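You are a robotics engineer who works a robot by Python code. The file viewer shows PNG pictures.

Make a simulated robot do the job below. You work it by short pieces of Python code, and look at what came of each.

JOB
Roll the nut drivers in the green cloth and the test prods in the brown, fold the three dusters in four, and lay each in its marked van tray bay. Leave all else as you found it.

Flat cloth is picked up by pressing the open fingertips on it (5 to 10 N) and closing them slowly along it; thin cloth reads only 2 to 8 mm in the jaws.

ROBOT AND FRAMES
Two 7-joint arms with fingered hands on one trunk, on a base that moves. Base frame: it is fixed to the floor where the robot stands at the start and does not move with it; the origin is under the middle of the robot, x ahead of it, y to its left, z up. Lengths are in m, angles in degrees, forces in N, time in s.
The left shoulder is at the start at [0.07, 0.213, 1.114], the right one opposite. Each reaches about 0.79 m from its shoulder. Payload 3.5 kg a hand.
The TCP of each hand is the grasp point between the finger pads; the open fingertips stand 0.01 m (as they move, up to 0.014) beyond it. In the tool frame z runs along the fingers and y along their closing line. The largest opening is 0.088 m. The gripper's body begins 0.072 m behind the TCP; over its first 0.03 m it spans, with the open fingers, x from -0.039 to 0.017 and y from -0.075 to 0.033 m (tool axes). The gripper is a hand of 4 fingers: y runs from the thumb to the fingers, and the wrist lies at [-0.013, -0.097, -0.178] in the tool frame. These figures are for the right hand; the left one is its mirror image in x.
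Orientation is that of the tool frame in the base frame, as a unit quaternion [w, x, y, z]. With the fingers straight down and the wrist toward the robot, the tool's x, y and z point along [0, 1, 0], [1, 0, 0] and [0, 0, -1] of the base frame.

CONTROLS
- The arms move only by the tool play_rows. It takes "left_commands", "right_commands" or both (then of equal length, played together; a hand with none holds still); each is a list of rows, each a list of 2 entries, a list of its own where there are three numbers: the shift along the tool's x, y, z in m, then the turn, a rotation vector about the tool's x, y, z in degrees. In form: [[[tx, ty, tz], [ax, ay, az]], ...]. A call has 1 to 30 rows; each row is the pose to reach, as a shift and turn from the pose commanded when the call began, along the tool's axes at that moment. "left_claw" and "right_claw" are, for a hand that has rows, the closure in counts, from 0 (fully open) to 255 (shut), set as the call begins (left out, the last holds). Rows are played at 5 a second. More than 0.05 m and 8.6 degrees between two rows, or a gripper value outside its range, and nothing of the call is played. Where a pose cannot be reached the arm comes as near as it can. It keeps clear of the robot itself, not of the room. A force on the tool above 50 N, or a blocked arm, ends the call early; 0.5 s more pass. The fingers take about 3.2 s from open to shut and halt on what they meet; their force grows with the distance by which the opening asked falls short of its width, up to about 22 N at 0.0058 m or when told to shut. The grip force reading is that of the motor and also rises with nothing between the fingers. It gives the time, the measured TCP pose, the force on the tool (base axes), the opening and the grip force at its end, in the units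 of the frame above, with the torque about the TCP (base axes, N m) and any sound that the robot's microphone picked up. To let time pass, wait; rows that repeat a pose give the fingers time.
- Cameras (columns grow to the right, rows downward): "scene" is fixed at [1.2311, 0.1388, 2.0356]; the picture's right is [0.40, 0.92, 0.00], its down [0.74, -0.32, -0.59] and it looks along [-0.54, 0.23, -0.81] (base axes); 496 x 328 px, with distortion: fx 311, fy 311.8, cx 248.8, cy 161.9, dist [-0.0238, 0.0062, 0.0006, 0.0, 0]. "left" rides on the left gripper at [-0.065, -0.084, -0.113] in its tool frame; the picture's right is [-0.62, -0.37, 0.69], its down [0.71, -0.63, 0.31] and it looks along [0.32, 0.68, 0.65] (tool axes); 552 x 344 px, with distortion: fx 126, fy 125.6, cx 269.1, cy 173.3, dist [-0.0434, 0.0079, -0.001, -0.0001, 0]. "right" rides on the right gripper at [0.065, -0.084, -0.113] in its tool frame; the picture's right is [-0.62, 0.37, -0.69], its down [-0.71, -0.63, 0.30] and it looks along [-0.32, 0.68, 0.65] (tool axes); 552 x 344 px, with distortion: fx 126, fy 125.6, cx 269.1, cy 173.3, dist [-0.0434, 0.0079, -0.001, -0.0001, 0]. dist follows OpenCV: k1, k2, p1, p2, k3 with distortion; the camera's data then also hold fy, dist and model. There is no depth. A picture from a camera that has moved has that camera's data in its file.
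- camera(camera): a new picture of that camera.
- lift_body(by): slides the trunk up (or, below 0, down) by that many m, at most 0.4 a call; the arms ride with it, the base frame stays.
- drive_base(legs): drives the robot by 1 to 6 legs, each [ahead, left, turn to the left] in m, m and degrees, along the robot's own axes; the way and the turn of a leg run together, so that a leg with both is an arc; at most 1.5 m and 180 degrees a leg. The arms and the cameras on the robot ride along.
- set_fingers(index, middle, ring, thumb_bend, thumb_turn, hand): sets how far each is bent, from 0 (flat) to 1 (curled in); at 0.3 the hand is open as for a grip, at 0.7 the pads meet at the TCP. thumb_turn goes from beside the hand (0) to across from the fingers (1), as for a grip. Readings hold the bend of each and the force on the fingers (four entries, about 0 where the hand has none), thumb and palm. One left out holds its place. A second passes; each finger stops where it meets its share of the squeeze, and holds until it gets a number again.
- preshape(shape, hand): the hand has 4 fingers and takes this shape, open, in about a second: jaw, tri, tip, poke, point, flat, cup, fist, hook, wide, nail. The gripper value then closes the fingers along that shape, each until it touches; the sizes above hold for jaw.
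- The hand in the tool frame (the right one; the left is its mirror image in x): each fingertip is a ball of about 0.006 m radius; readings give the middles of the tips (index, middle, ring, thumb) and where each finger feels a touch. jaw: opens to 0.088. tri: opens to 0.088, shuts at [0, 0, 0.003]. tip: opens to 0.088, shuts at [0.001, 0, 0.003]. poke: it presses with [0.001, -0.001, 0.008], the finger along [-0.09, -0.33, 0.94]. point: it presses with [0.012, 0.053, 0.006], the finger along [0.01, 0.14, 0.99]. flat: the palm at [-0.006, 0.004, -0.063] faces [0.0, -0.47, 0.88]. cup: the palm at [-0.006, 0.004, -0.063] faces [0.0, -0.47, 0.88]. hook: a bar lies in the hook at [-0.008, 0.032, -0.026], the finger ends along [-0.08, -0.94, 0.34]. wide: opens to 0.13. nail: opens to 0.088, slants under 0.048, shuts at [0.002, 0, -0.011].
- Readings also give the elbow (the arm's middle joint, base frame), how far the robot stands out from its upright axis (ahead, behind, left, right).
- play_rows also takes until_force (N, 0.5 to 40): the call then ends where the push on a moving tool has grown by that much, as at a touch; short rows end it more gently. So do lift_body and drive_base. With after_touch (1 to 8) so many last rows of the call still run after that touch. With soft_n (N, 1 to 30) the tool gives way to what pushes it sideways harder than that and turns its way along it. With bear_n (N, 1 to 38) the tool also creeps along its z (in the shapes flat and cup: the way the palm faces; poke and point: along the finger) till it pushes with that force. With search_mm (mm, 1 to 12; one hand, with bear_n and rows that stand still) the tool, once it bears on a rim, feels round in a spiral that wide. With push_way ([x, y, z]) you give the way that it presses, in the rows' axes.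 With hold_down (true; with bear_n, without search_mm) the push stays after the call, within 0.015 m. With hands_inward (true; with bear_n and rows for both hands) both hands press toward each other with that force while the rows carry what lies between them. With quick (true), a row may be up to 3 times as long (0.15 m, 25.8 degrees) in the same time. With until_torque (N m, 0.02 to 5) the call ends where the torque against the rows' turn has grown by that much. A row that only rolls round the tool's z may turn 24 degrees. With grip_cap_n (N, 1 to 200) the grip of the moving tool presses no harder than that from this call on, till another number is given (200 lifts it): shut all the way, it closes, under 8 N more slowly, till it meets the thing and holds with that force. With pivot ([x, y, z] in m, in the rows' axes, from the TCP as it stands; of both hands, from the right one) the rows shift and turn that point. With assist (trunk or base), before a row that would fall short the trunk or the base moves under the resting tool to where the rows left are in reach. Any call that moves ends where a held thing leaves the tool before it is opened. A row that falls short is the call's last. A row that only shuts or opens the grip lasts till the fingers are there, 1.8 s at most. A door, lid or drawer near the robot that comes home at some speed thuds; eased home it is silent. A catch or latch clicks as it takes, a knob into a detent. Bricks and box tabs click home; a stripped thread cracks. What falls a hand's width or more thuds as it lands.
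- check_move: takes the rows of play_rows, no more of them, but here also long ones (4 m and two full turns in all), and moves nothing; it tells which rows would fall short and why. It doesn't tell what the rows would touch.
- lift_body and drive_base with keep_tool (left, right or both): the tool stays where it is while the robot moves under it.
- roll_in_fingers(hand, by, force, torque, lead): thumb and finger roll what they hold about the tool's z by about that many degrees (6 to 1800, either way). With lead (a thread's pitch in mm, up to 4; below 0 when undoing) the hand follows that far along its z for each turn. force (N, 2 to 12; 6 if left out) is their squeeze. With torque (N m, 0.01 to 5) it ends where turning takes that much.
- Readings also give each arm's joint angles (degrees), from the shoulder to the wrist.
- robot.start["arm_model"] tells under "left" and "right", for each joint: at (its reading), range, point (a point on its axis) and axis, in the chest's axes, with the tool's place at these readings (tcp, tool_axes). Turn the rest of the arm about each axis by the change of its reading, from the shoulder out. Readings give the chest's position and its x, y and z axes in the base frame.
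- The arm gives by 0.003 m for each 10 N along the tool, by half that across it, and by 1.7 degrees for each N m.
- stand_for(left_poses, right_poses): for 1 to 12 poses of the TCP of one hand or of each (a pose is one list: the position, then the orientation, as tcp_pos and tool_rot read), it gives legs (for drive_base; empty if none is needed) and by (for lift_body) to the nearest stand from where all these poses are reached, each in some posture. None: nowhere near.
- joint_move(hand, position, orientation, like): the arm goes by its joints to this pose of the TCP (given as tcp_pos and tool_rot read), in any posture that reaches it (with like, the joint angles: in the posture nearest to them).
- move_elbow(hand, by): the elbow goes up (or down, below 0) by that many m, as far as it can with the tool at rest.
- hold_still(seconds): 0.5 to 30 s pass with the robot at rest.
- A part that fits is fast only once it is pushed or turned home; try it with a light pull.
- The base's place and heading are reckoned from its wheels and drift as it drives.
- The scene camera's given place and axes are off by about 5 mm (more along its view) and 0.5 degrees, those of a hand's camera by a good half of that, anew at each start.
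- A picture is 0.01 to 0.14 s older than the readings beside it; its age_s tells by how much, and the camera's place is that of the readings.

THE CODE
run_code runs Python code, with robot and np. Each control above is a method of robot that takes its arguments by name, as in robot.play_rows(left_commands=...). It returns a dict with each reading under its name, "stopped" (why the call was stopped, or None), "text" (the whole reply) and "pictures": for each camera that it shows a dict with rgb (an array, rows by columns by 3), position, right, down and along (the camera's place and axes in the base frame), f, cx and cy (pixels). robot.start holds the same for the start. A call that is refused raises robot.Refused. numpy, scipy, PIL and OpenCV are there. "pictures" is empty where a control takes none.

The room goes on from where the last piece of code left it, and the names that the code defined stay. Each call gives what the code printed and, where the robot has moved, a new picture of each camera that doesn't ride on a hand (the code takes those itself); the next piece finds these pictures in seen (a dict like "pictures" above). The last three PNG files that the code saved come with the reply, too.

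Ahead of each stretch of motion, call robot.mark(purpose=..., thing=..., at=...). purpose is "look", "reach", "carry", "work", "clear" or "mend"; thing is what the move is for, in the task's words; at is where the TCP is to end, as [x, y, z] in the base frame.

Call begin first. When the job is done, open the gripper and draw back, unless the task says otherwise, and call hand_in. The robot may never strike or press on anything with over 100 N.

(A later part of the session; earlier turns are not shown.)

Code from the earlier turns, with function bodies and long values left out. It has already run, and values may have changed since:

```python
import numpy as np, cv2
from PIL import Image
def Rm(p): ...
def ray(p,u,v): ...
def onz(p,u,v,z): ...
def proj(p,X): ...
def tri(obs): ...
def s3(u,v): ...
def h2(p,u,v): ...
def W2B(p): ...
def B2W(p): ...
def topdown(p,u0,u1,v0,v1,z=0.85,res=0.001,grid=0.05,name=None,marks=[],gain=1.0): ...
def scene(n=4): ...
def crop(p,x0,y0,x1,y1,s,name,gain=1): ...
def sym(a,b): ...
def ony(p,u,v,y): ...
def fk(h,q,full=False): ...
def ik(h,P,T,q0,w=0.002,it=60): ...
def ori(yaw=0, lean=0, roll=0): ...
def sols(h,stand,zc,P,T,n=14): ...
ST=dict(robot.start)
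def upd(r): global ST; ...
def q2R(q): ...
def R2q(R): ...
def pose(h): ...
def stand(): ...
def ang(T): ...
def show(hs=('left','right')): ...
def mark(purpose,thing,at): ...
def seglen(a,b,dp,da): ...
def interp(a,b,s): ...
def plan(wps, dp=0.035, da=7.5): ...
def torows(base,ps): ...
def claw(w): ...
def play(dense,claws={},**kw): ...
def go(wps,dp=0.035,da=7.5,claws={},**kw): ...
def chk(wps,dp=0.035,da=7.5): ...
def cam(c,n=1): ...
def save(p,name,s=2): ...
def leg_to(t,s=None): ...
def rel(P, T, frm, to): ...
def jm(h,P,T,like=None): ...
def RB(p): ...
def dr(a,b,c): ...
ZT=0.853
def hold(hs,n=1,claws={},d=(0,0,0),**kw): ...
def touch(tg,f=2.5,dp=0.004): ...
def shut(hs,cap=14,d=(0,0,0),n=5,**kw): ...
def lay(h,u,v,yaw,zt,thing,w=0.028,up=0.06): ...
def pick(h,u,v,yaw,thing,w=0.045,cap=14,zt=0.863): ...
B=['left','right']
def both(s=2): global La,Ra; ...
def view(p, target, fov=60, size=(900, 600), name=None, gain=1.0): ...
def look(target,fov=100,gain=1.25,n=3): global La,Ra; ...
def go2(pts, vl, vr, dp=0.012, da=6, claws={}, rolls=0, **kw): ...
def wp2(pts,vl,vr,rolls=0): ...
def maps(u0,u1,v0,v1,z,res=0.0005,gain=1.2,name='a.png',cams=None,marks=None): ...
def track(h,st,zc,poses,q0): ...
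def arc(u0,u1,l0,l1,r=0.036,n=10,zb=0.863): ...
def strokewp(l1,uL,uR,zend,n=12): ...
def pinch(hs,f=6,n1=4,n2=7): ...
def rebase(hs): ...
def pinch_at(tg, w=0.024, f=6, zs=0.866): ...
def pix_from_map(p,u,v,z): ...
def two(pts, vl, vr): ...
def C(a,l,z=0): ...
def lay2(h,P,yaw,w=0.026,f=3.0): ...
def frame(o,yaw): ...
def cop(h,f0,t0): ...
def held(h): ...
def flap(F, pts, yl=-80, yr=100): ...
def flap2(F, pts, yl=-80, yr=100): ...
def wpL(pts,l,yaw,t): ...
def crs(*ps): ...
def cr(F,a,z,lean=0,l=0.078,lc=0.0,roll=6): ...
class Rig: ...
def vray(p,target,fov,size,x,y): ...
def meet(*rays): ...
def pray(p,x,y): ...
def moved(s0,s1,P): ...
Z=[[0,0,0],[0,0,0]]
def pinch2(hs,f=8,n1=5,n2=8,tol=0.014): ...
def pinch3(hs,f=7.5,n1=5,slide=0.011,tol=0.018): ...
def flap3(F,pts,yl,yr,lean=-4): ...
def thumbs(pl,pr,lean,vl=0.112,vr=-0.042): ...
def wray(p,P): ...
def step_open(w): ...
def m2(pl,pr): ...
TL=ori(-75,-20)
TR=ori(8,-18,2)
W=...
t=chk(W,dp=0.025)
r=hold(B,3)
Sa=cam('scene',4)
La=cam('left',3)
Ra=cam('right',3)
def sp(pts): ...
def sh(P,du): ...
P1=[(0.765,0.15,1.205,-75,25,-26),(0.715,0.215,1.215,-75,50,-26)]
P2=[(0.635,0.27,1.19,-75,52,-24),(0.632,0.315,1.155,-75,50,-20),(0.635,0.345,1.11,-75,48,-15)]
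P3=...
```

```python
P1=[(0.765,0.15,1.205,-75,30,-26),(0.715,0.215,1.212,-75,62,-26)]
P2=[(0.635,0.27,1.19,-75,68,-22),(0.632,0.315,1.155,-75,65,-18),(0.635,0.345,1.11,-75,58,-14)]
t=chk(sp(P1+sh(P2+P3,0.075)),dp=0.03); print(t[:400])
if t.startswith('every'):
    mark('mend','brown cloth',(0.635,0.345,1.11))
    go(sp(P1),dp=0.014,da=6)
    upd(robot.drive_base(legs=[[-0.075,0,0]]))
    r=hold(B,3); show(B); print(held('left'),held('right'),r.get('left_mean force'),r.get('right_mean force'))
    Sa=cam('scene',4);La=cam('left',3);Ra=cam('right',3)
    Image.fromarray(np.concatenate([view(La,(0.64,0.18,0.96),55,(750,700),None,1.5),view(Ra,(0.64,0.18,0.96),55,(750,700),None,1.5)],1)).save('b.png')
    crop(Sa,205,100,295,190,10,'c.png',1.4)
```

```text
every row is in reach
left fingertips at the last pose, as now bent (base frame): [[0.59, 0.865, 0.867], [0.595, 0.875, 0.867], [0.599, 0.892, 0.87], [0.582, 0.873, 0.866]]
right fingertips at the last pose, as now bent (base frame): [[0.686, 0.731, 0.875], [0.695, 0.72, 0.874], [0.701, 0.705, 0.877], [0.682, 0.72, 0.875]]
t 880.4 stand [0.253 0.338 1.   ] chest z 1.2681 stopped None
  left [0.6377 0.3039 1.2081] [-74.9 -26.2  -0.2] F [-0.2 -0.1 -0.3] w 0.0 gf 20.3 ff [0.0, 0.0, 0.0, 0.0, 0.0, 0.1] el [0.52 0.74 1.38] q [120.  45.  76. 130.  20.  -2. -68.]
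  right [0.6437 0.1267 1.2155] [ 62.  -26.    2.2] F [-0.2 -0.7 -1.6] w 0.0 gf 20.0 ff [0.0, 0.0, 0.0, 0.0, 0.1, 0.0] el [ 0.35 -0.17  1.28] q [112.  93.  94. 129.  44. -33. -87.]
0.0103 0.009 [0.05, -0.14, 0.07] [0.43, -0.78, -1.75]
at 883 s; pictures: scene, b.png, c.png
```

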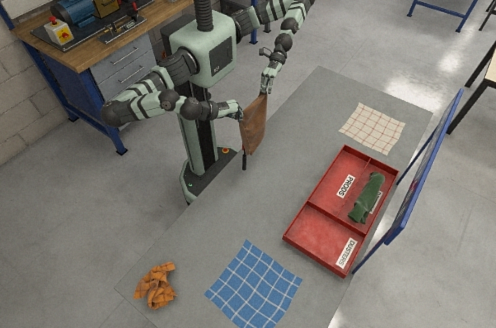

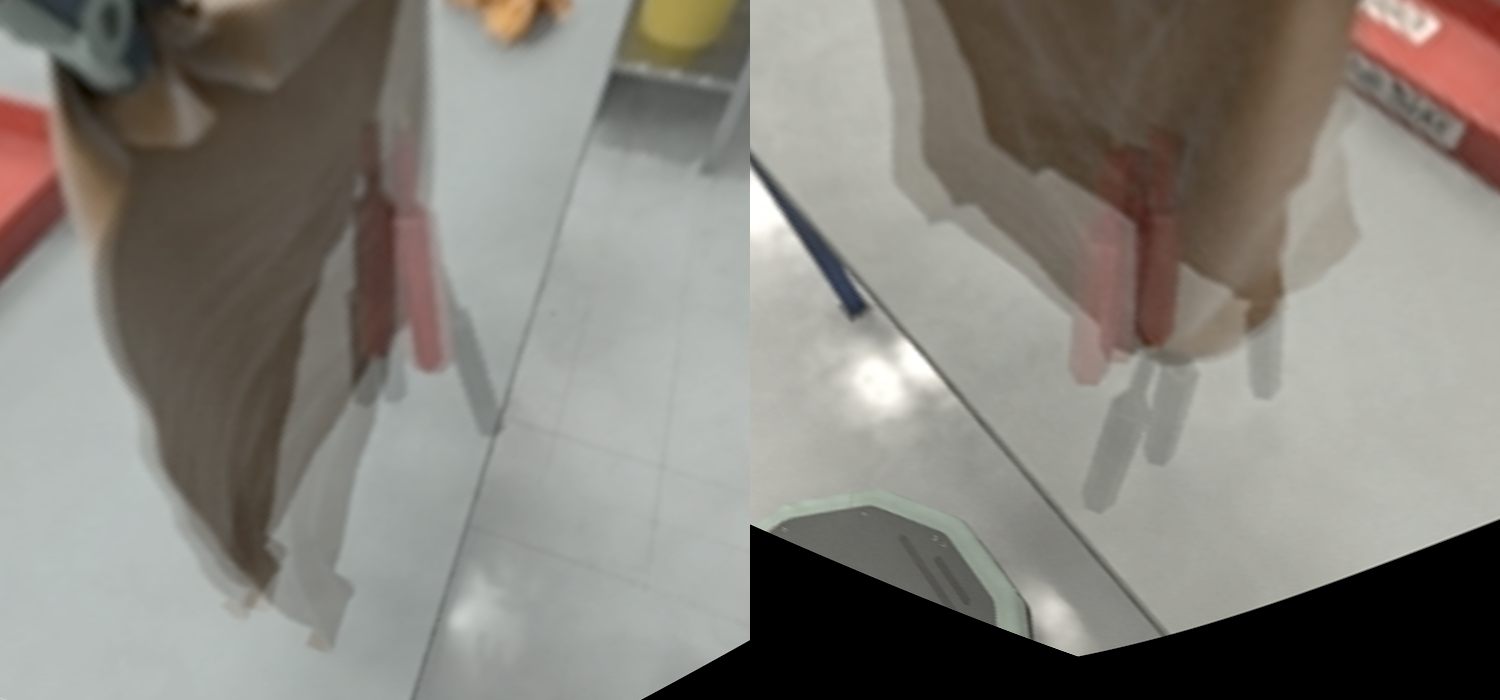

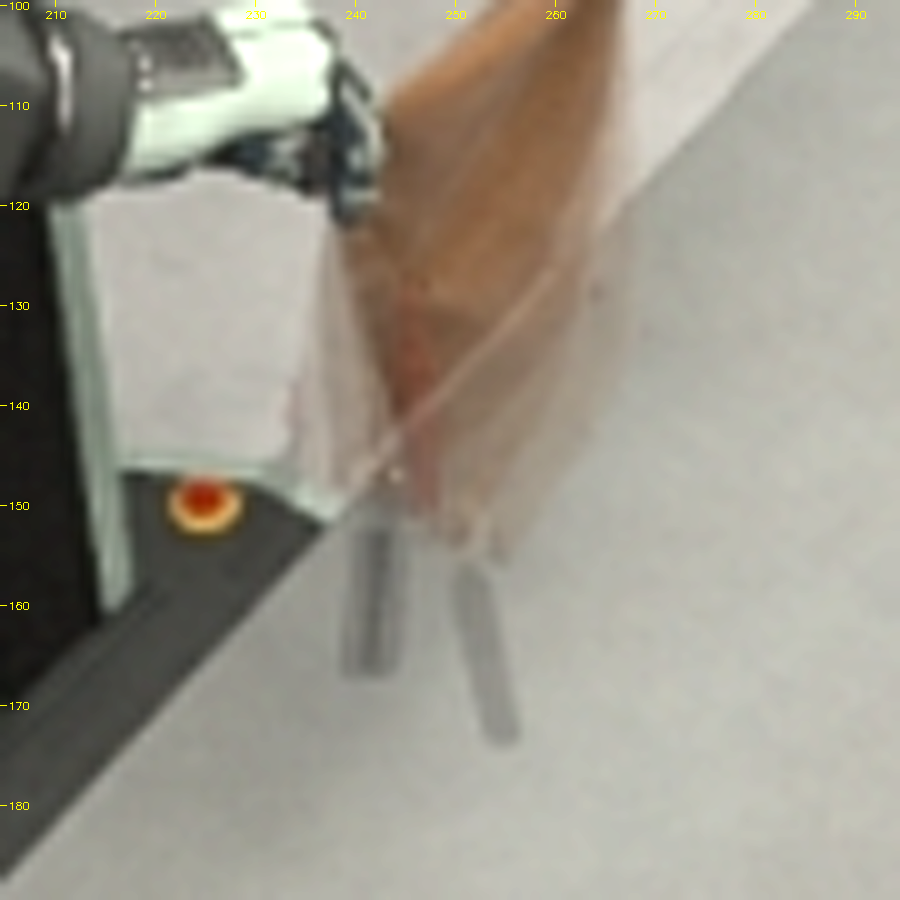

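```python
upd(robot.hold_still(seconds=2))
ims=[]
for i in range(3):
    La=cam('left',1); ims.append(view(La,(0.64,0.17,0.93),40,(500,600),None,1.5))
Ra=cam('right',1); 
Image.fromarray(np.concatenate(ims,1)).save('b.png')
view(Ra,(0.64,0.17,0.93),45,(600,600),'c.png',1.5)
print(ST['time_s'])
```

```text
887.7
at 889 s; pictures: scene, b.png, c.png
```

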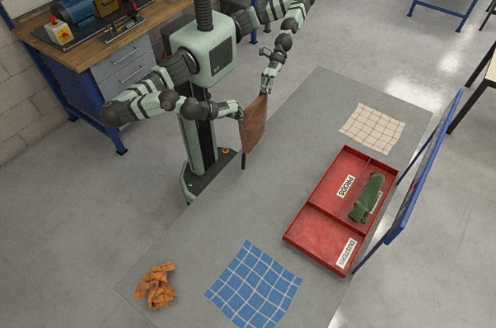

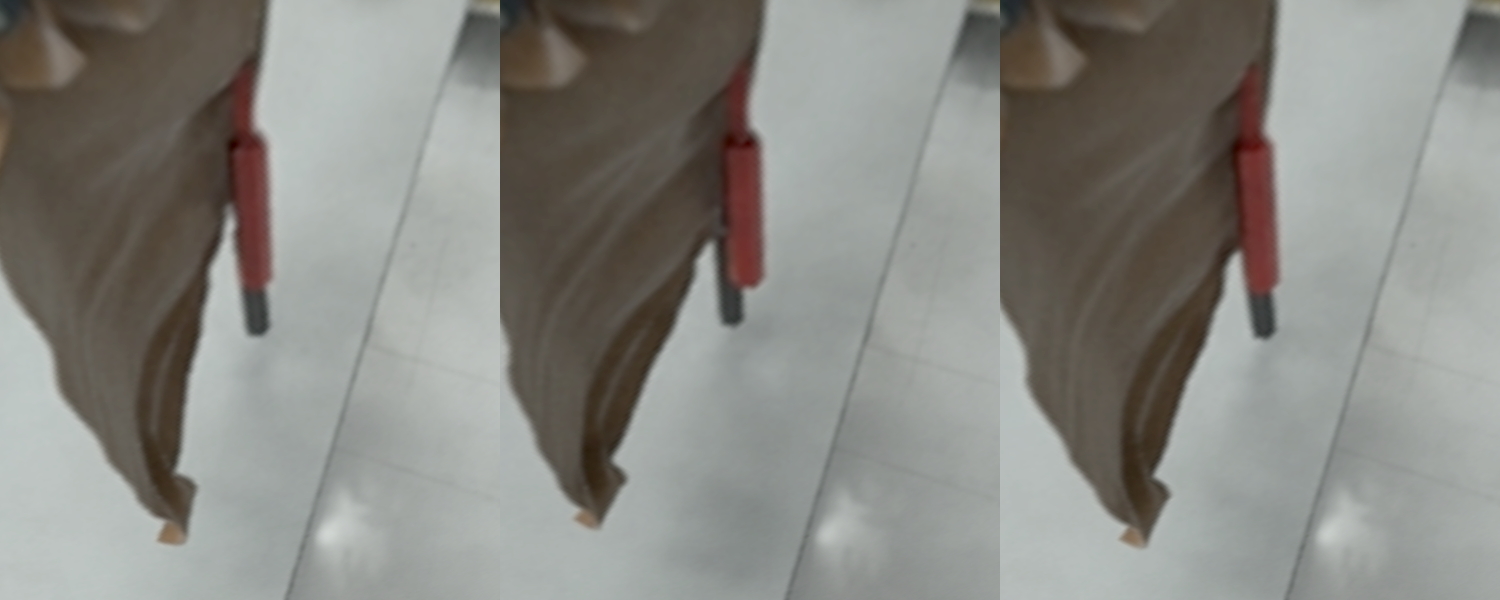

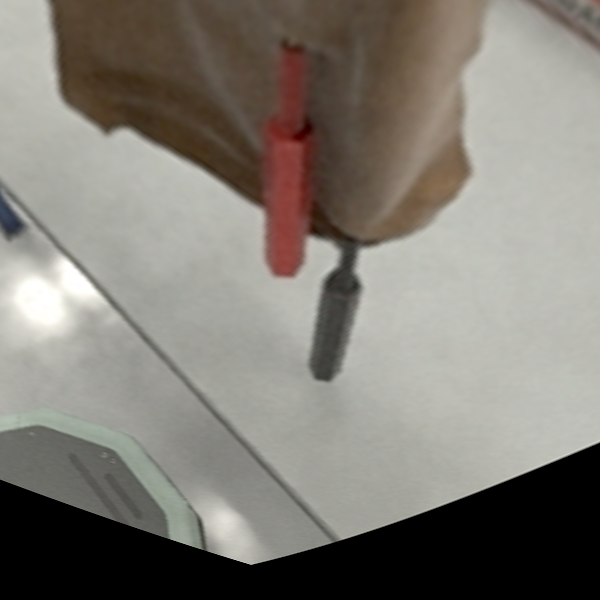

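```python
print(meet(vray(La,(0.64,0.17,0.93),40,(500,600),262,333),vray(Ra,(0.64,0.17,0.93),45,(600,600),322,378)))
print(meet(vray(La,(0.64,0.17,0.93),40,(500,600),262,288),vray(Ra,(0.64,0.17,0.93),45,(600,600),283,272)))
P2=[(0.64,0.222,1.196,-75,64,-25),(0.638,0.27,1.18,-75,68,-22),(0.635,0.315,1.15,-75,65,-18),(0.637,0.35,1.108,-75,58,-14)]
go(sp(P2),dp=[0.005,0.009,0.011,0.011],da=5)
show(B); print(held('left'),held('right'))
Sa=cam('scene',2);La=cam('left',2);Ra=cam('right',2)
Image.fromarray(np.concatenate([view(La,(0.64,0.30,0.90),65,(750,700),None,1.5),view(Ra,(0.64,0.29,0.90),65,(750,700),None,1.5)],1)).save('b.png')
crop(Sa,225,100,315,190,10,'c.png',1.4)
```

```text
(array([0.6388, 0.1462, 0.86  ]), [0.0016, 0.0016])
(array([0.6322, 0.1775, 0.9573]), [0.003, 0.003])
t 896.8 stand [0.253 0.338 1.   ] chest z 1.2678 stopped None
  left [0.6336 0.439  1.1052] [-74.9 -14.2   0.2] F [-0.1 -0.3  0.1] w 0.0 gf 20.1 ff [0.1, 0.0, 0.0, 0.1, 0.0, 0.1] el [0.46 0.81 1.33] q [119.  64.  62. 133.  29. -12. -89.]
  right [0.6403 0.2612 1.1105] [ 58.1 -14.2   1.8] F [ 0.5 -0.7 -1.1] w 0.0 gf 19.4 ff [0.0, 0.0, 0.0, 0.0, 0.0, 0.0] el [ 0.48 -0.12  1.3 ] q [105.  65.  83. 141.  40.   7. -70.]
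0.0109 0.009
at 897 s; pictures: scene, b.png, c.png
```

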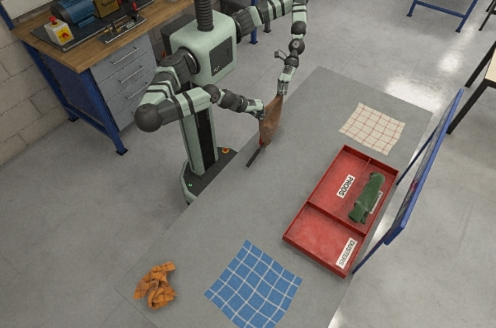

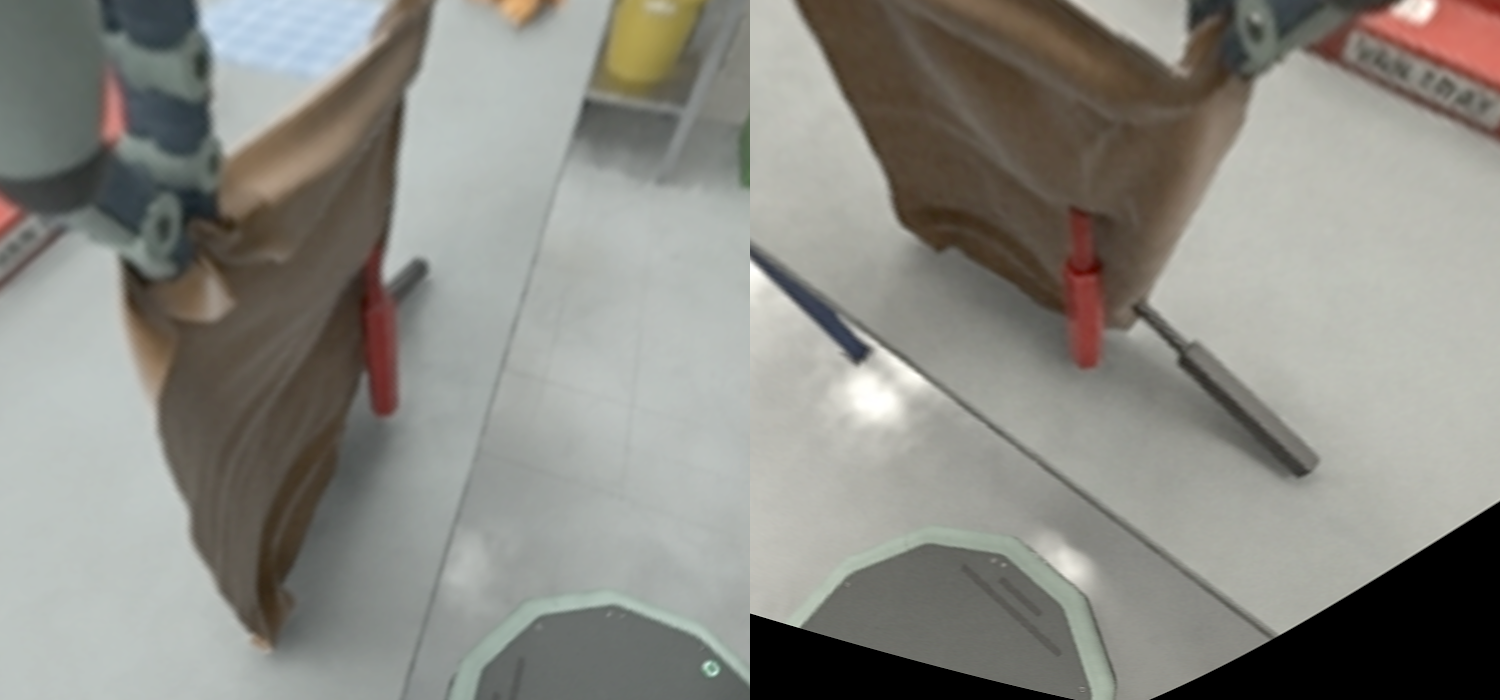

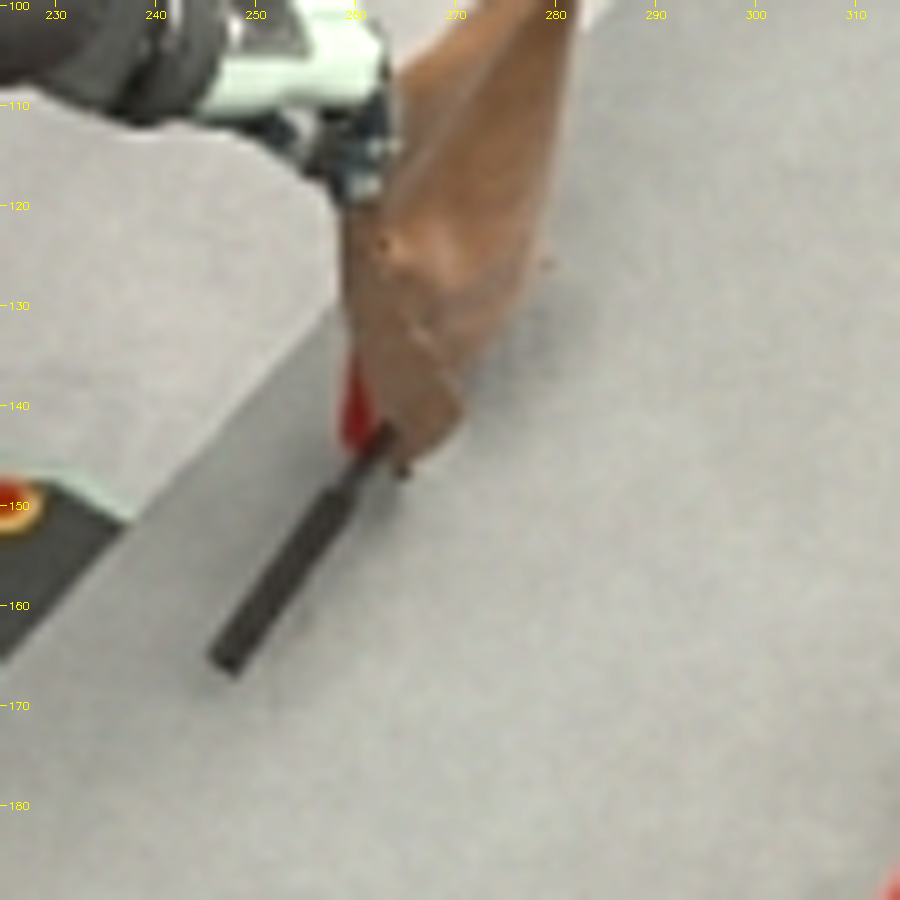

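```python
P3=[(0.65,0.352,1.097,-75,54,-14),(0.70,0.358,1.078,-73,42,-12),(0.755,0.362,1.03,-70,30,-10),(0.79,0.365,0.968,-66,20,-8),(0.84,0.365,0.918,-62,12,-7),(0.88,0.365,0.885,-58,8,-6)]
t=chk(sp(P3),dp=0.02); print(t[:300])
if t.startswith('every'):
    mark('mend','brown cloth',(0.88,0.365,0.885))
    go(sp(P3),dp=[0.008,0.013,0.015,0.016,0.016,0.014],da=5)
    show(B); print(held('left'),held('right'))
    Sa=cam('scene',3);La=cam('left',3);Ra=cam('right',3)
    maps(0.55,0.95,0.12,0.55,0.857,res=0.0006,name='a.png',gain=1.2)
    topdown(Sa,0.52,0.98,0.05,0.58,z=ZT+0.005,res=0.0006,name='b.png',gain=1.2)
```

```text
every row is in reach
left fingertips at the last pose, as now bent (base frame): [[0.513, 0.838, 0.877], [0.518, 0.847, 0.877], [0.521, 0.865, 0.881], [0.505, 0.846, 0.876]]
right fingertips at the last pose, as now bent (base frame): [[0.61, 0.701, 0.884], [0.618, 0.69, 0.884], [0.624, 0.675, 0.88
t 903.4 stand [0.253 0.338 1.   ] chest z 1.2672 stopped None
  left [0.8762 0.4538 0.8814] [-58.   -5.9  -0. ] F [-0.1 -0.1  0.1] w 0.0 gf 19.9 ff [0.1, 0.0, 0.1, 0.1, 0.2, 0.0] el [0.6  0.65 1.21] q [ 82.  23.  58.  56.  12. -22. -96.]
  right [0.8818 0.2758 0.8877] [ 8.3 -5.8  1.9] F [ 0.3 -0.7 -0.2] w 0.0 gf 20.0 ff [0.1, 0.1, 0.0, 0.0, 0.1, 0.1] el [0.61 0.05 1.2 ] q [ 79.  21.  72.  73.  31.  31. -55.]
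0.0109 0.0087
at 904 s; pictures: scene, a.png, b.png
```

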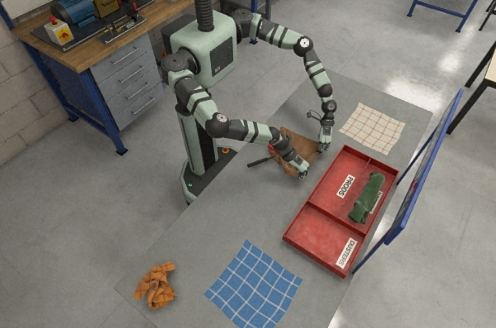

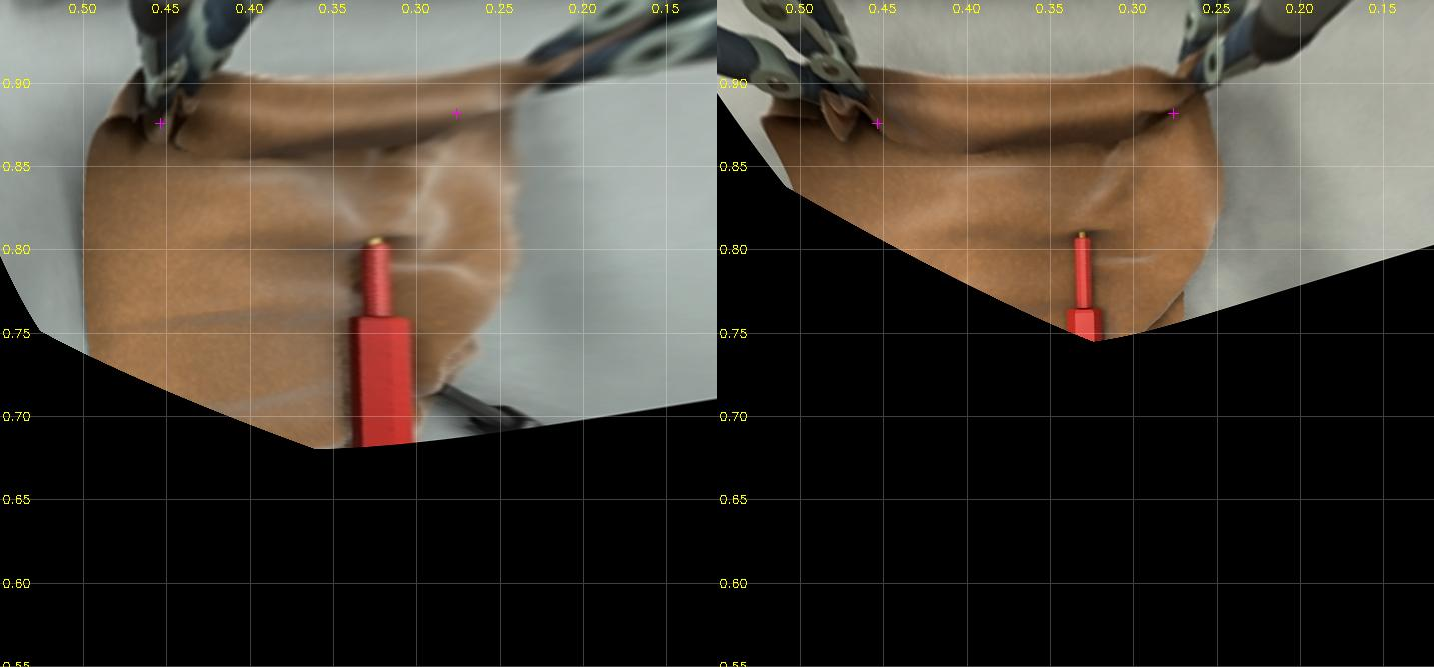

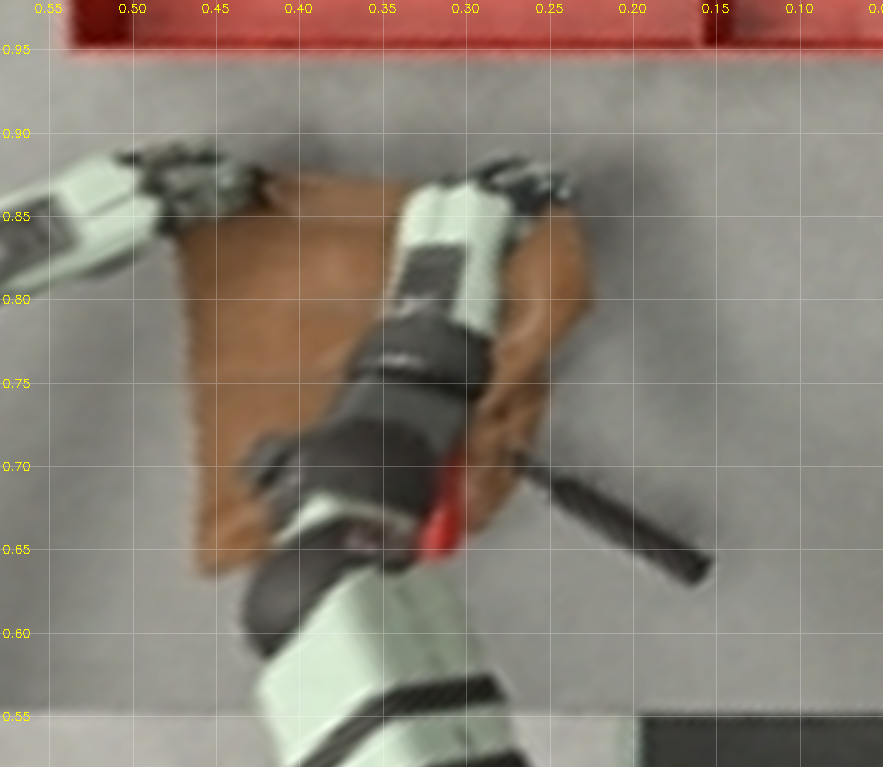

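```python
mark('mend','brown cloth',(0.905,0.365,0.872))
upd(robot.drive_base(legs=[[0.08,0,0]],keep_tool='both'))
F0=frame((0,0),0)
W={'left':[((0.895,0.458,0.882),F0.tilt(ori(-70,0),15)),((0.908,0.462,0.874),F0.tilt(ori(-76,0),26))],
   'right':[((0.90,0.268,0.884),ori(8,10,2)),((0.915,0.262,0.874),ori(8,22,2))]}
t=chk(W,dp=0.01); print(t[:400]); show(B)
```

```text
left hand would fall short: row 5 (row 5: the arm is stretched; short by 0.007 m and 5.0 degrees; the last pose is in reach with the trunk moved by -0.1 m; with assist the robot looks for a place from which the rows are in reach)
left fingertips at the last pose, as now bent (base frame): [[0.533, 0.861, 0.874], [0.539, 0.868, 0.868], [0.549, 0.883, 0.865], [0.527, 0.871, 0.872]]
right fingertips 
t 905.9 stand [0.338 0.346 0.9  ] chest z 1.2683 stopped None
  left [0.8784 0.4551 0.8809] [-58.   -5.9  -0. ] F [-0.1  0.1  0.1] w 0.0 gf 19.6 ff [0.0, 0.0, 0.0, 0.0, 0.0, 0.0] el [0.65 0.71 1.23] q [ 85.  36.  58.  85.  12.  -6. -98.]
  right [0.8845 0.2765 0.8872] [ 7.8 -5.7  1.9] F [ 0.3 -0.4  0.1] w 0.0 gf 20.4 ff [0.0, 0.0, 0.0, 0.0, 0.0, 0.1] el [0.68 0.02 1.2 ] q [ 78.  29.  73.  95.  36.  46. -47.]
at 906 s; pictures: scene
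```

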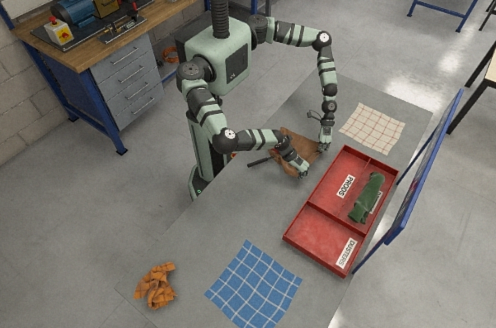

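```python
W={'left':[((0.89,0.462,0.878),F0.tilt(ori(-66,0),8)),((0.897,0.466,0.873),F0.tilt(ori(-68,0),17))],
   'right':[((0.892,0.268,0.88),ori(8,6,2)),((0.90,0.262,0.873),ori(8,14,2))]}
t=chk(W,dp=0.01); print(t[:100])
go(W,dp=0.008,until_force=4)
hold(B,4,{h:claw(0.028) for h in B})
W={'left':[((0.897,0.468,0.905),F0.tilt(ori(-68,0),8)),((0.87,0.43,0.925),ori(-70,0))],
   'right':[((0.898,0.26,0.905),ori(8,5,2)),((0.78,0.23,0.93),ori(45,0,0))]}
mark('mend','red test prod',(0.69,0.328,0.866))
go(W,dp=[0.015,0.025],da=8,claws={'right':claw(0.04)})
show(B)
Sa=cam('scene',3);La=cam('left',3);Ra=cam('right',3)
maps(0.60,0.98,0.14,0.55,0.857,res=0.00055,name='a.png',gain=1.2)
topdown(Sa,0.52,0.98,0.05,0.58,z=ZT+0.005,res=0.0006,name='b.png',gain=1.2)
```

```text
every row is in reach
left fingertips at the last pose, as now bent (base frame): [[0.522, 0.858, 0.
t 911.4 stand [0.338 0.346 0.9  ] chest z 1.2679 stopped None
  left [0.8699 0.4297 0.9255] [-70.1  -0.3   0. ] F [-0.1  0.3  0.1] w 0.0287 gf 0.0 ff [0.1, 0.0, 0.0, 0.0, 0.1, 0.0] el [0.67 0.69 1.28] q [ 95.  30.  54.  85.  20. -15. -98.]
  right [0.7801 0.2305 0.9301] [45.  -0.2  0.1] F [ 0.7 -0.2 -0.2] w 0.038 gf 0.1 ff [0.1, 0.0, 0.1, 0.1, 0.1, 0.1] el [ 0.62 -0.08  1.25] q [ 86.  51.  69. 119.  32.  23. -81.]
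at 911 s; pictures: scene, a.png, b.png
```

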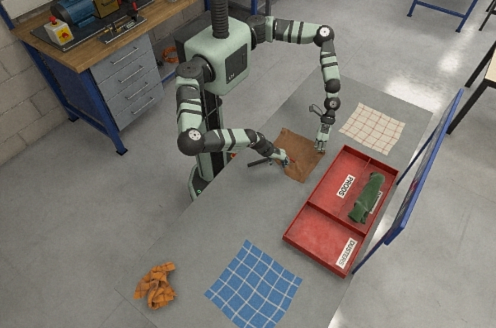

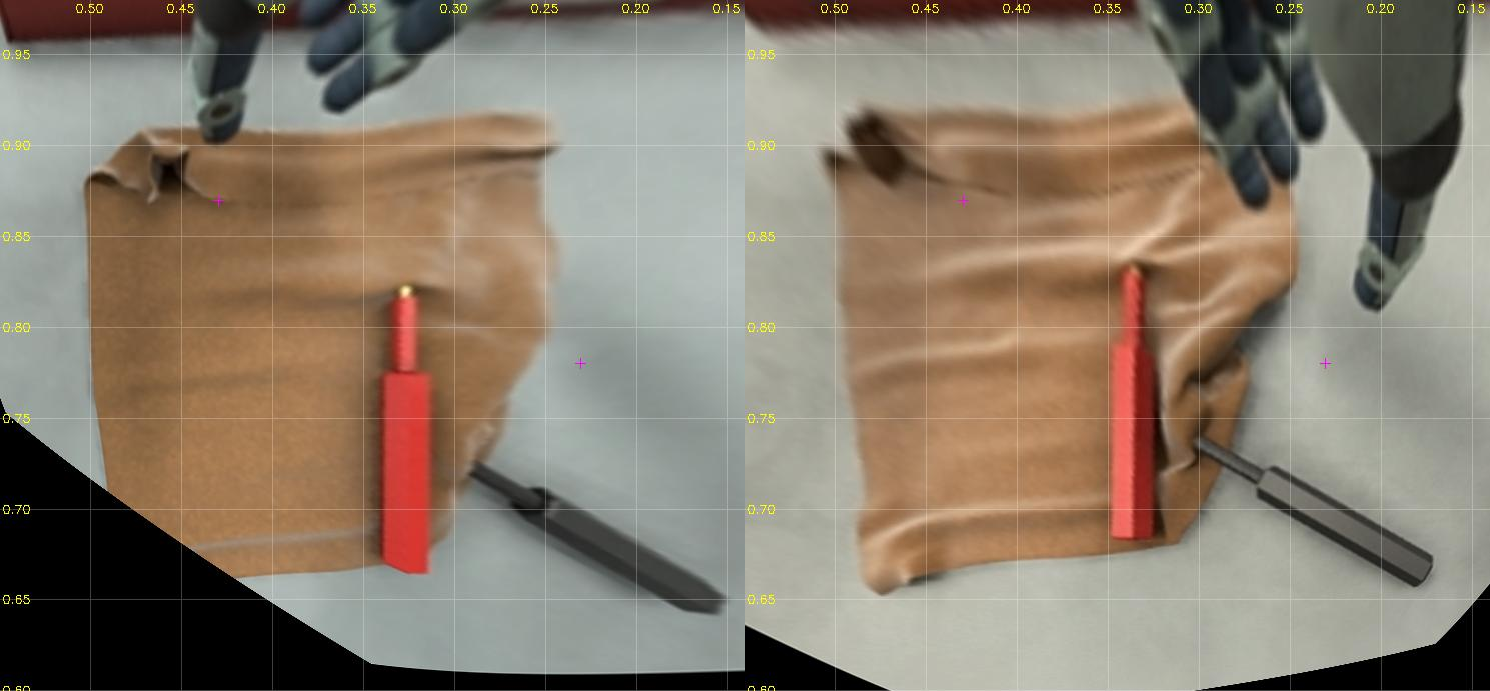

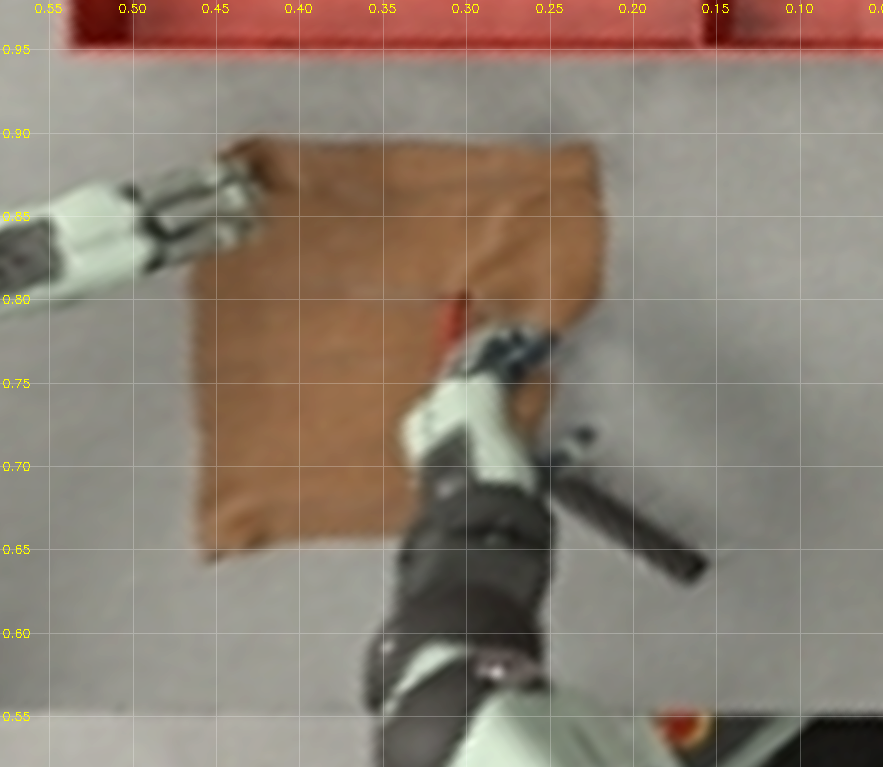

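```python
TL=ori(-82,0.6);TR=ori(90,0)
W={'left':[((0.858,0.345,0.90),TL),((0.855,0.329,0.878),TL)],'right':[((0.72,0.29,0.92),ori(75)),((0.696,0.331,0.897),TR)]}
Wd={'left':[((0.855,0.329,0.863),TL)],'right':[((0.696,0.331,0.868),TR)]}
t=chk({h:W[h]+Wd[h] for h in B},dp=0.02); print(t[:400])
if t.startswith('every'):
    go(W,dp=[0.025,0.018],da=8,claws={'right':claw(0.034)})
    touch({'left':((0.855,0.329,0.858),TL)},f=6)
    show(B)
    La=cam('left',3);Ra=cam('right',3)
    maps(0.62,0.92,0.20,0.46,0.865,res=0.0004,name='a.png',gain=1.2)
```

```text
every row is in reach
left fingertips at the last pose, as now bent (base frame): [[0.568, 0.707, 0.859], [0.579, 0.716, 0.858], [0.59, 0.724, 0.861], [0.546, 0.741, 0.861]]
right fingertips at the last pose, as now bent (base frame): [[0.406, 0.664, 0.865], [0.418, 0.671, 0.864], [0.43, 0.678, 0.868], [0.437, 0.622, 0.865]]
t 915.1 stand [0.338 0.346 0.9  ] chest z 1.2679 stopped stopped in row 5 (left hand): the force on the tool changed by as much as was asked; the commanded pose now lies on the row's line, as far along as the tool got
  left [0.8556 0.3287 0.8611] [-81.8   0.7  -0.1] F [-0.1  0.1  0.8] w 0.029 gf 0.1 ff [0.0, 0.0, 0.0, 0.0, 0.0, 0.0] el [0.7  0.59 1.22] q [  85.   11.   54.   68.   18.  -19. -102.]
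  right [0.696  0.3298 0.8963] [89.7  0.2  0.1] F [ 0.3 -0.2  0.3] w 0.0347 gf 0.0 ff [0.0, 0.0, 0.0, 0.1, 0.1, 0.0] el [ 0.67 -0.01  1.22] q [  82.   34.   67.  114.   31.    7. -109.]
at 915 s; pictures: scene, a.png
```

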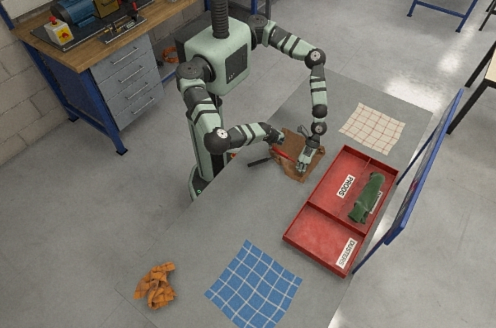

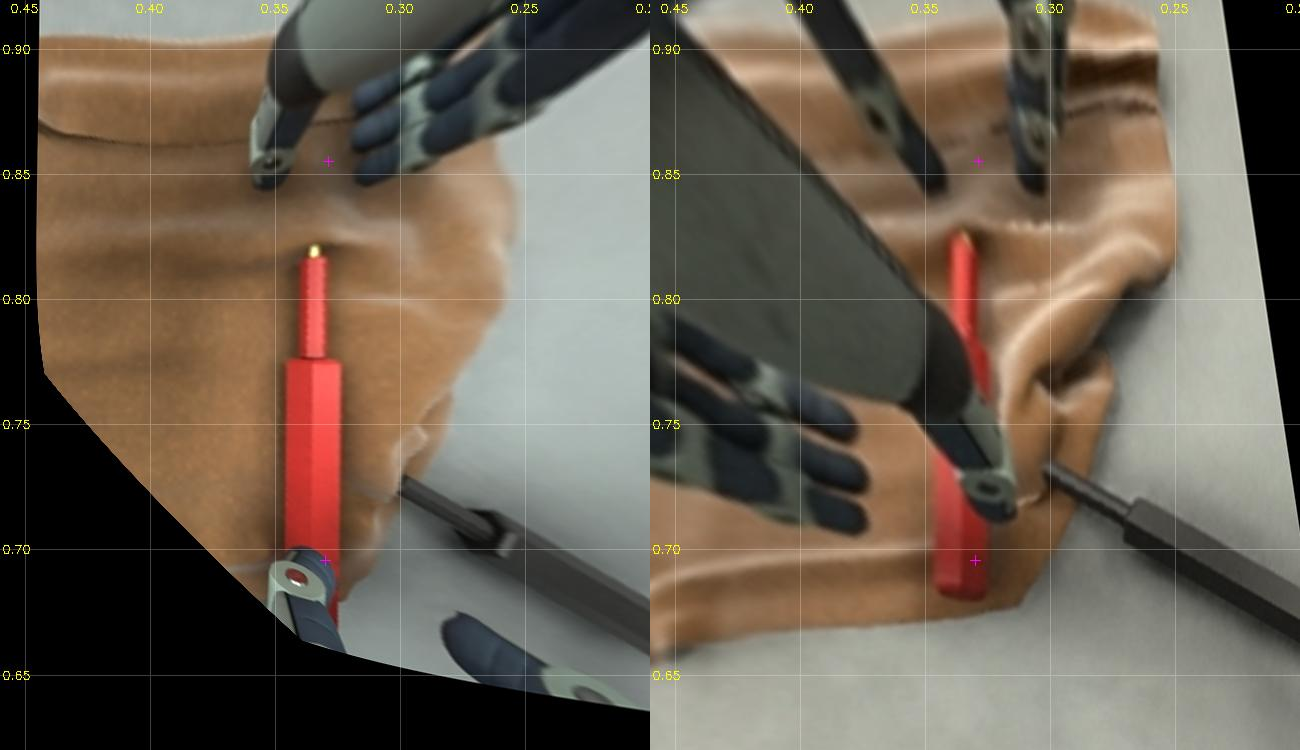

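```python
upd(robot.play_rows(left_commands=[Z]*4,bear_n=8,hold_down=True))
go({'right':[((0.698,0.335,0.88),TR),((0.698,0.335,0.8685),TR)]},dp=[0.015,0.01],until_force=5)
shut(['right'],cap=14,n=6); show(B); print(ST['right_fingertips'])
mark('mend','red test prod',(0.665,0.335,0.872))
r=go({'right':[((0.668,0.335,0.871),TR)]},dp=0.005,until_force=8)
show(B)
La=cam('left',3);Ra=cam('right',3)
maps(0.62,0.92,0.20,0.46,0.865,res=0.0004,name='a.png',gain=1.2)
```

```text
t 920.9 stand [0.338 0.346 0.9  ] chest z 1.2679 stopped None
  left [0.8559 0.3271 0.8605] [-81.8   0.4   0.2] F [-0.  -1.2  7.1] w 0.0188 gf 0.9 ff [0.0, 0.0, 0.0, 0.0, 0.0, 0.0] el [0.69 0.59 1.22] q [  85.   10.   54.   68.   18.  -19. -102.]
  right [0.6981 0.335  0.8691] [90.1 -0.2  0.3] F [0.5 0.3 2.1] w 0.0129 gf 5.0 ff [2.2, 2.3, 0.8, 0.0, 4.8, 0.1] el [ 0.67 -0.    1.21] q [  79.   32.   65.  109.   28.    6. -113.]
[[0.0049, 0.0114, 0.0032], [-0.0093, 0.0114, 0.0043], [-0.0232, 0.0086, 0.0002], [0.0, -0.0157, 0.0028]]
t 923.4 stand [0.338 0.346 0.9  ] chest z 1.2679 stopped None
  left [0.8552 0.3275 0.8605] [-81.9   0.4   0. ] F [-1.2 -0.8  7.6] w 0.0195 gf 0.4 ff [0.1, 0.0, 0.0, 0.0, 0.0, 0.0] el [0.69 0.59 1.22] q [  85.   10.   54.   68.   18.  -19. -102.]
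  right [0.6688 0.3352 0.8704] [90.  0.  0.] F [-0.2 -0.3  1.3] w 0.0119 gf 5.4 ff [2.2, 2.0, 0.0, 0.0, 3.9, 0.0] el [ 0.67 -0.01  1.2 ] q [  79.   33.   64.  115.   27.   11. -111.]
at 923 s; pictures: scene, a.png
```

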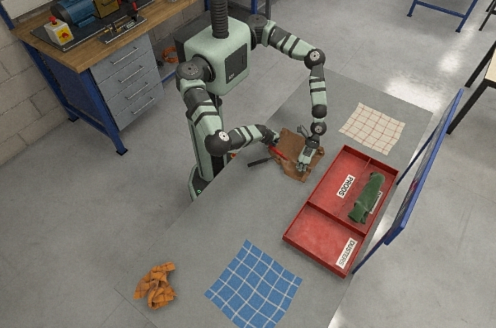

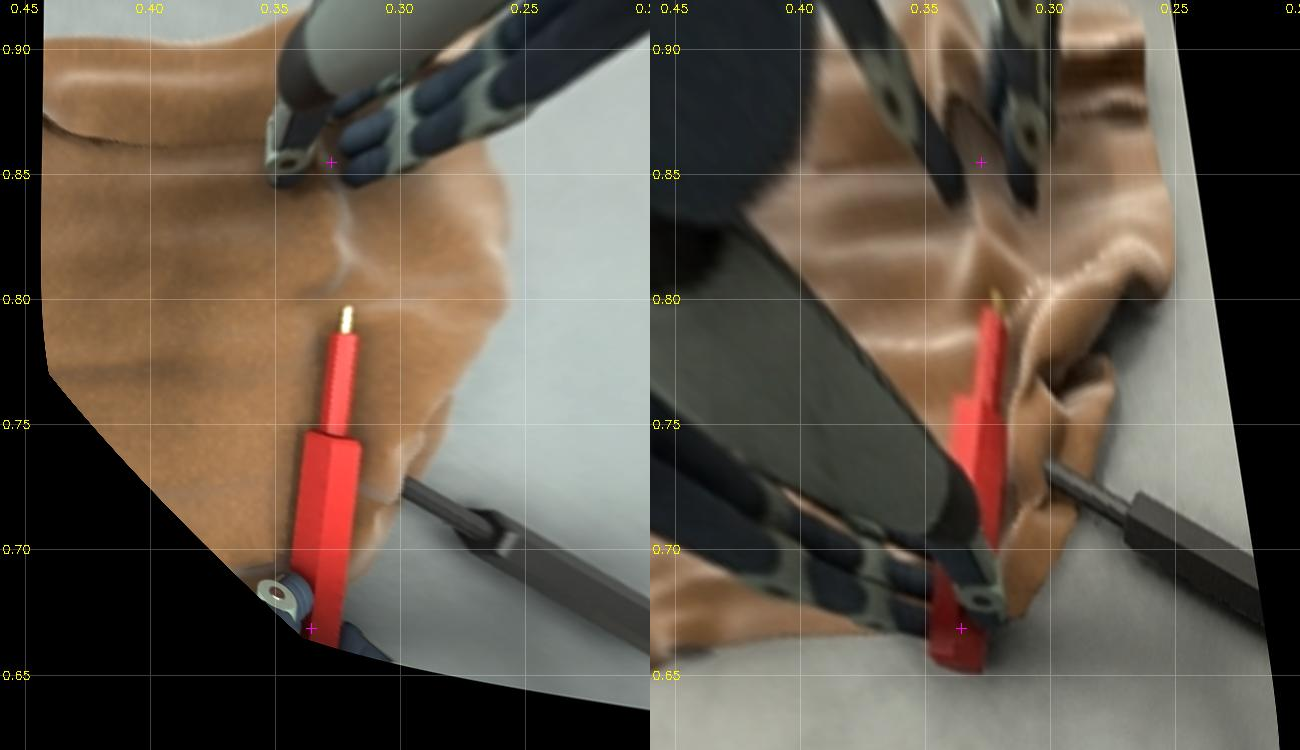

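```python
hold(['right'],3,{'right':255},grip_cap_n=22); print(ST['right_grip_force'],ST['right_finger forces'])
mark('carry','red test prod',(0.785,0.468,0.868))
W={'left':[((0.855,0.33,0.90),TL),((0.84,0.50,0.93),ori(-55)),((0.80,0.655,0.93),ori(-20,0,-4))],
   'right':[((0.668,0.335,0.897),TR),((0.70,0.35,0.905),ori(55)),((0.785,0.468,0.897),ori(6))]}
t=chk(W,dp=0.025); print(t[:200])
if t.startswith('every'):
    go({h:W[h][:1] for h in B},dp=0.012,claws={'left':claw(0.036)})
    go({h:W[h][1:] for h in B},dp=0.028,da=7)
    show(B)
    La=cam('left',3);Ra=cam('right',3);Sa=cam('scene',3)
    maps(0.62,0.95,0.2,0.56,0.857,res=0.0005,name='a.png',gain=1.2)
    maps(0.70,0.87,0.28,0.56,0.894,res=0.0004,name='b.png',gain=1.2)
```

```text
5.5 [2.1, 2.3, 0.0, 0.0, 4.2, 0.0]
every row is in reach
left fingertips at the last pose, as now bent (base frame): [[0.358, 0.975, 0.924], [0.355, 0.989, 0.923], [0.348, 1.002, 0.925], [0.328, 0.974, 0.925]]
right fingertips at the l
t 929.4 stand [0.338 0.346 0.9  ] chest z 1.2691 stopped None
  left [0.8003 0.6564 0.9298] [-20.1   0.1  -3.9] F [0.3 0.1 0.3] w 0.0356 gf 0.0 ff [0.0, 0.0, 0.0, 0.0, 0.1, 0.0] el [0.51 0.83 1.28] q [103.  72.  48. 110.  24.  10. -80.]
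  right [0.7836 0.4686 0.8972] [6.2 0.3 0. ] F [ 0.5 -0.4  0.4] w 0.0 gf 2.7 ff [0.0, 0.1, 0.1, 0.1, 0.0, 0.0] el [0.68 0.21 1.18] q [ 72. -10.  84.  78.  75.  53. -13.]
at 929 s; pictures: scene, a.png, b.png
```

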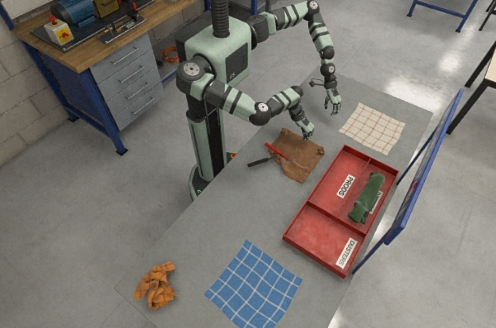

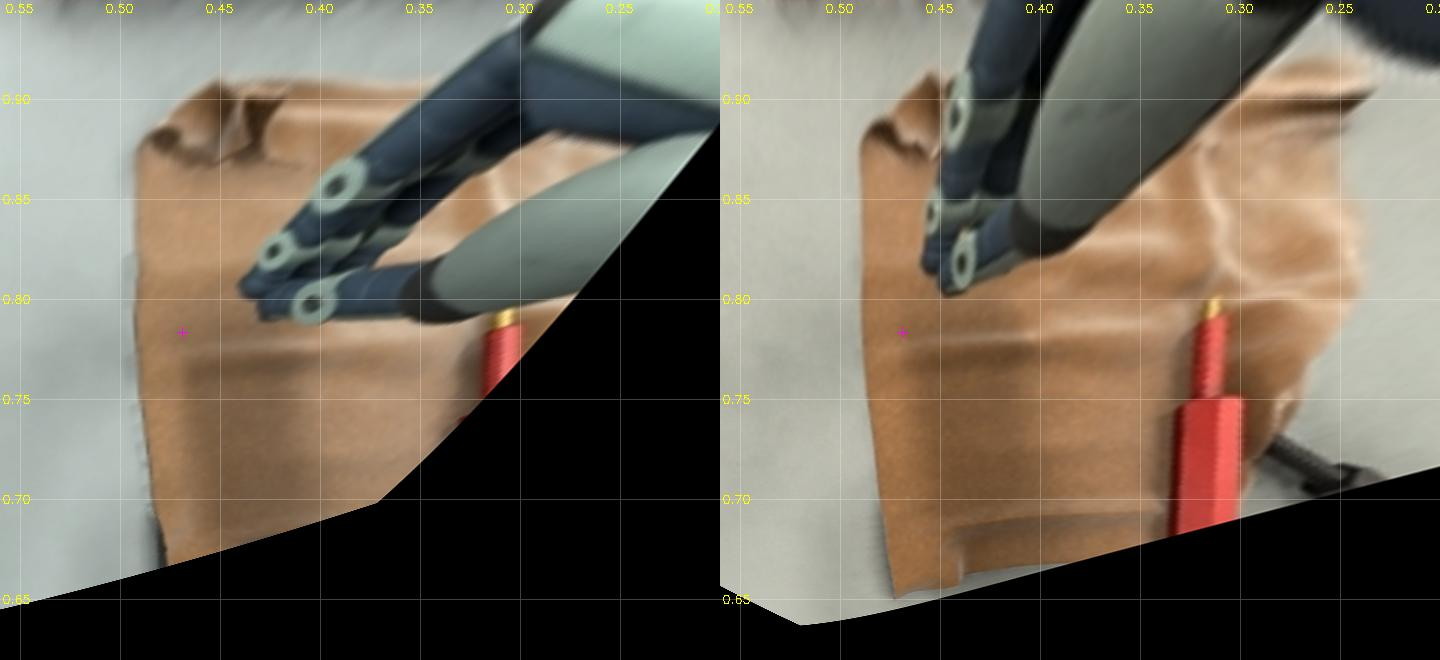

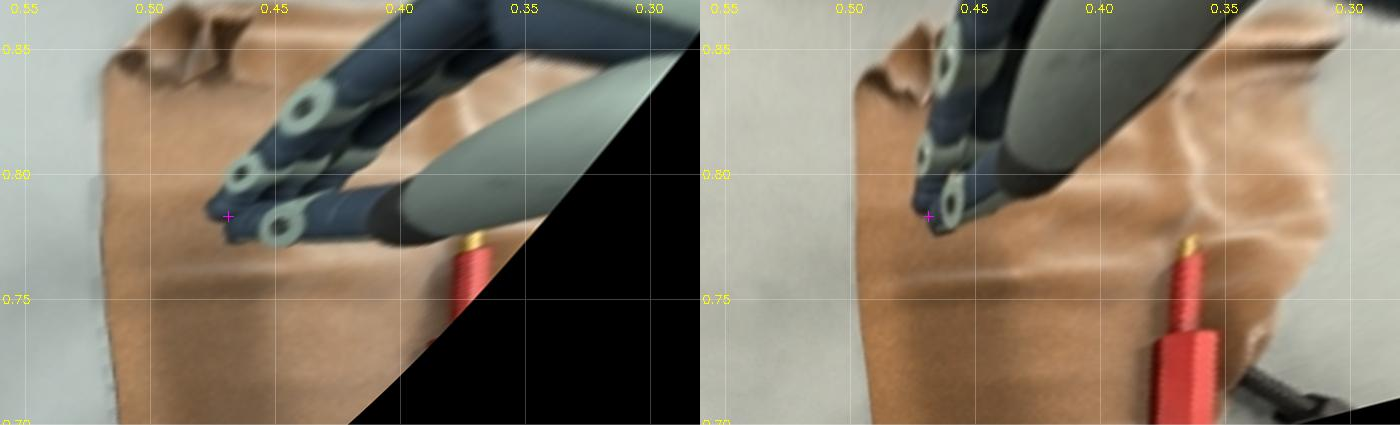

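```python
mark('mend','red test prod',(0.694,0.327,0.866))
TR=ori(88,0)
go({'right':[((0.73,0.39,0.905),ori(50)),((0.694,0.327,0.897),TR)]},dp=0.03,da=8,claws={'right':claw(0.031)})
show(['right'])
La=cam('left',3);Ra=cam('right',3)
maps(0.60,0.85,0.2,0.46,0.866,res=0.0004,name='a.png',gain=1.2)
```

```text
t 932.7 stand [0.338 0.346 0.9  ] chest z 1.2686 stopped None
  right [0.6943 0.327  0.8962] [87.7  0.1 -0.4] F [ 0.8 -0.1  0.2] w 0.0294 gf 0.1 ff [0.0, 0.0, 0.0, 0.0, 0.0, 0.1] el [ 0.67 -0.01  1.23] q [  84.   35.   64.  115.   28.    9. -108.]
at 933 s; pictures: scene, a.png
```

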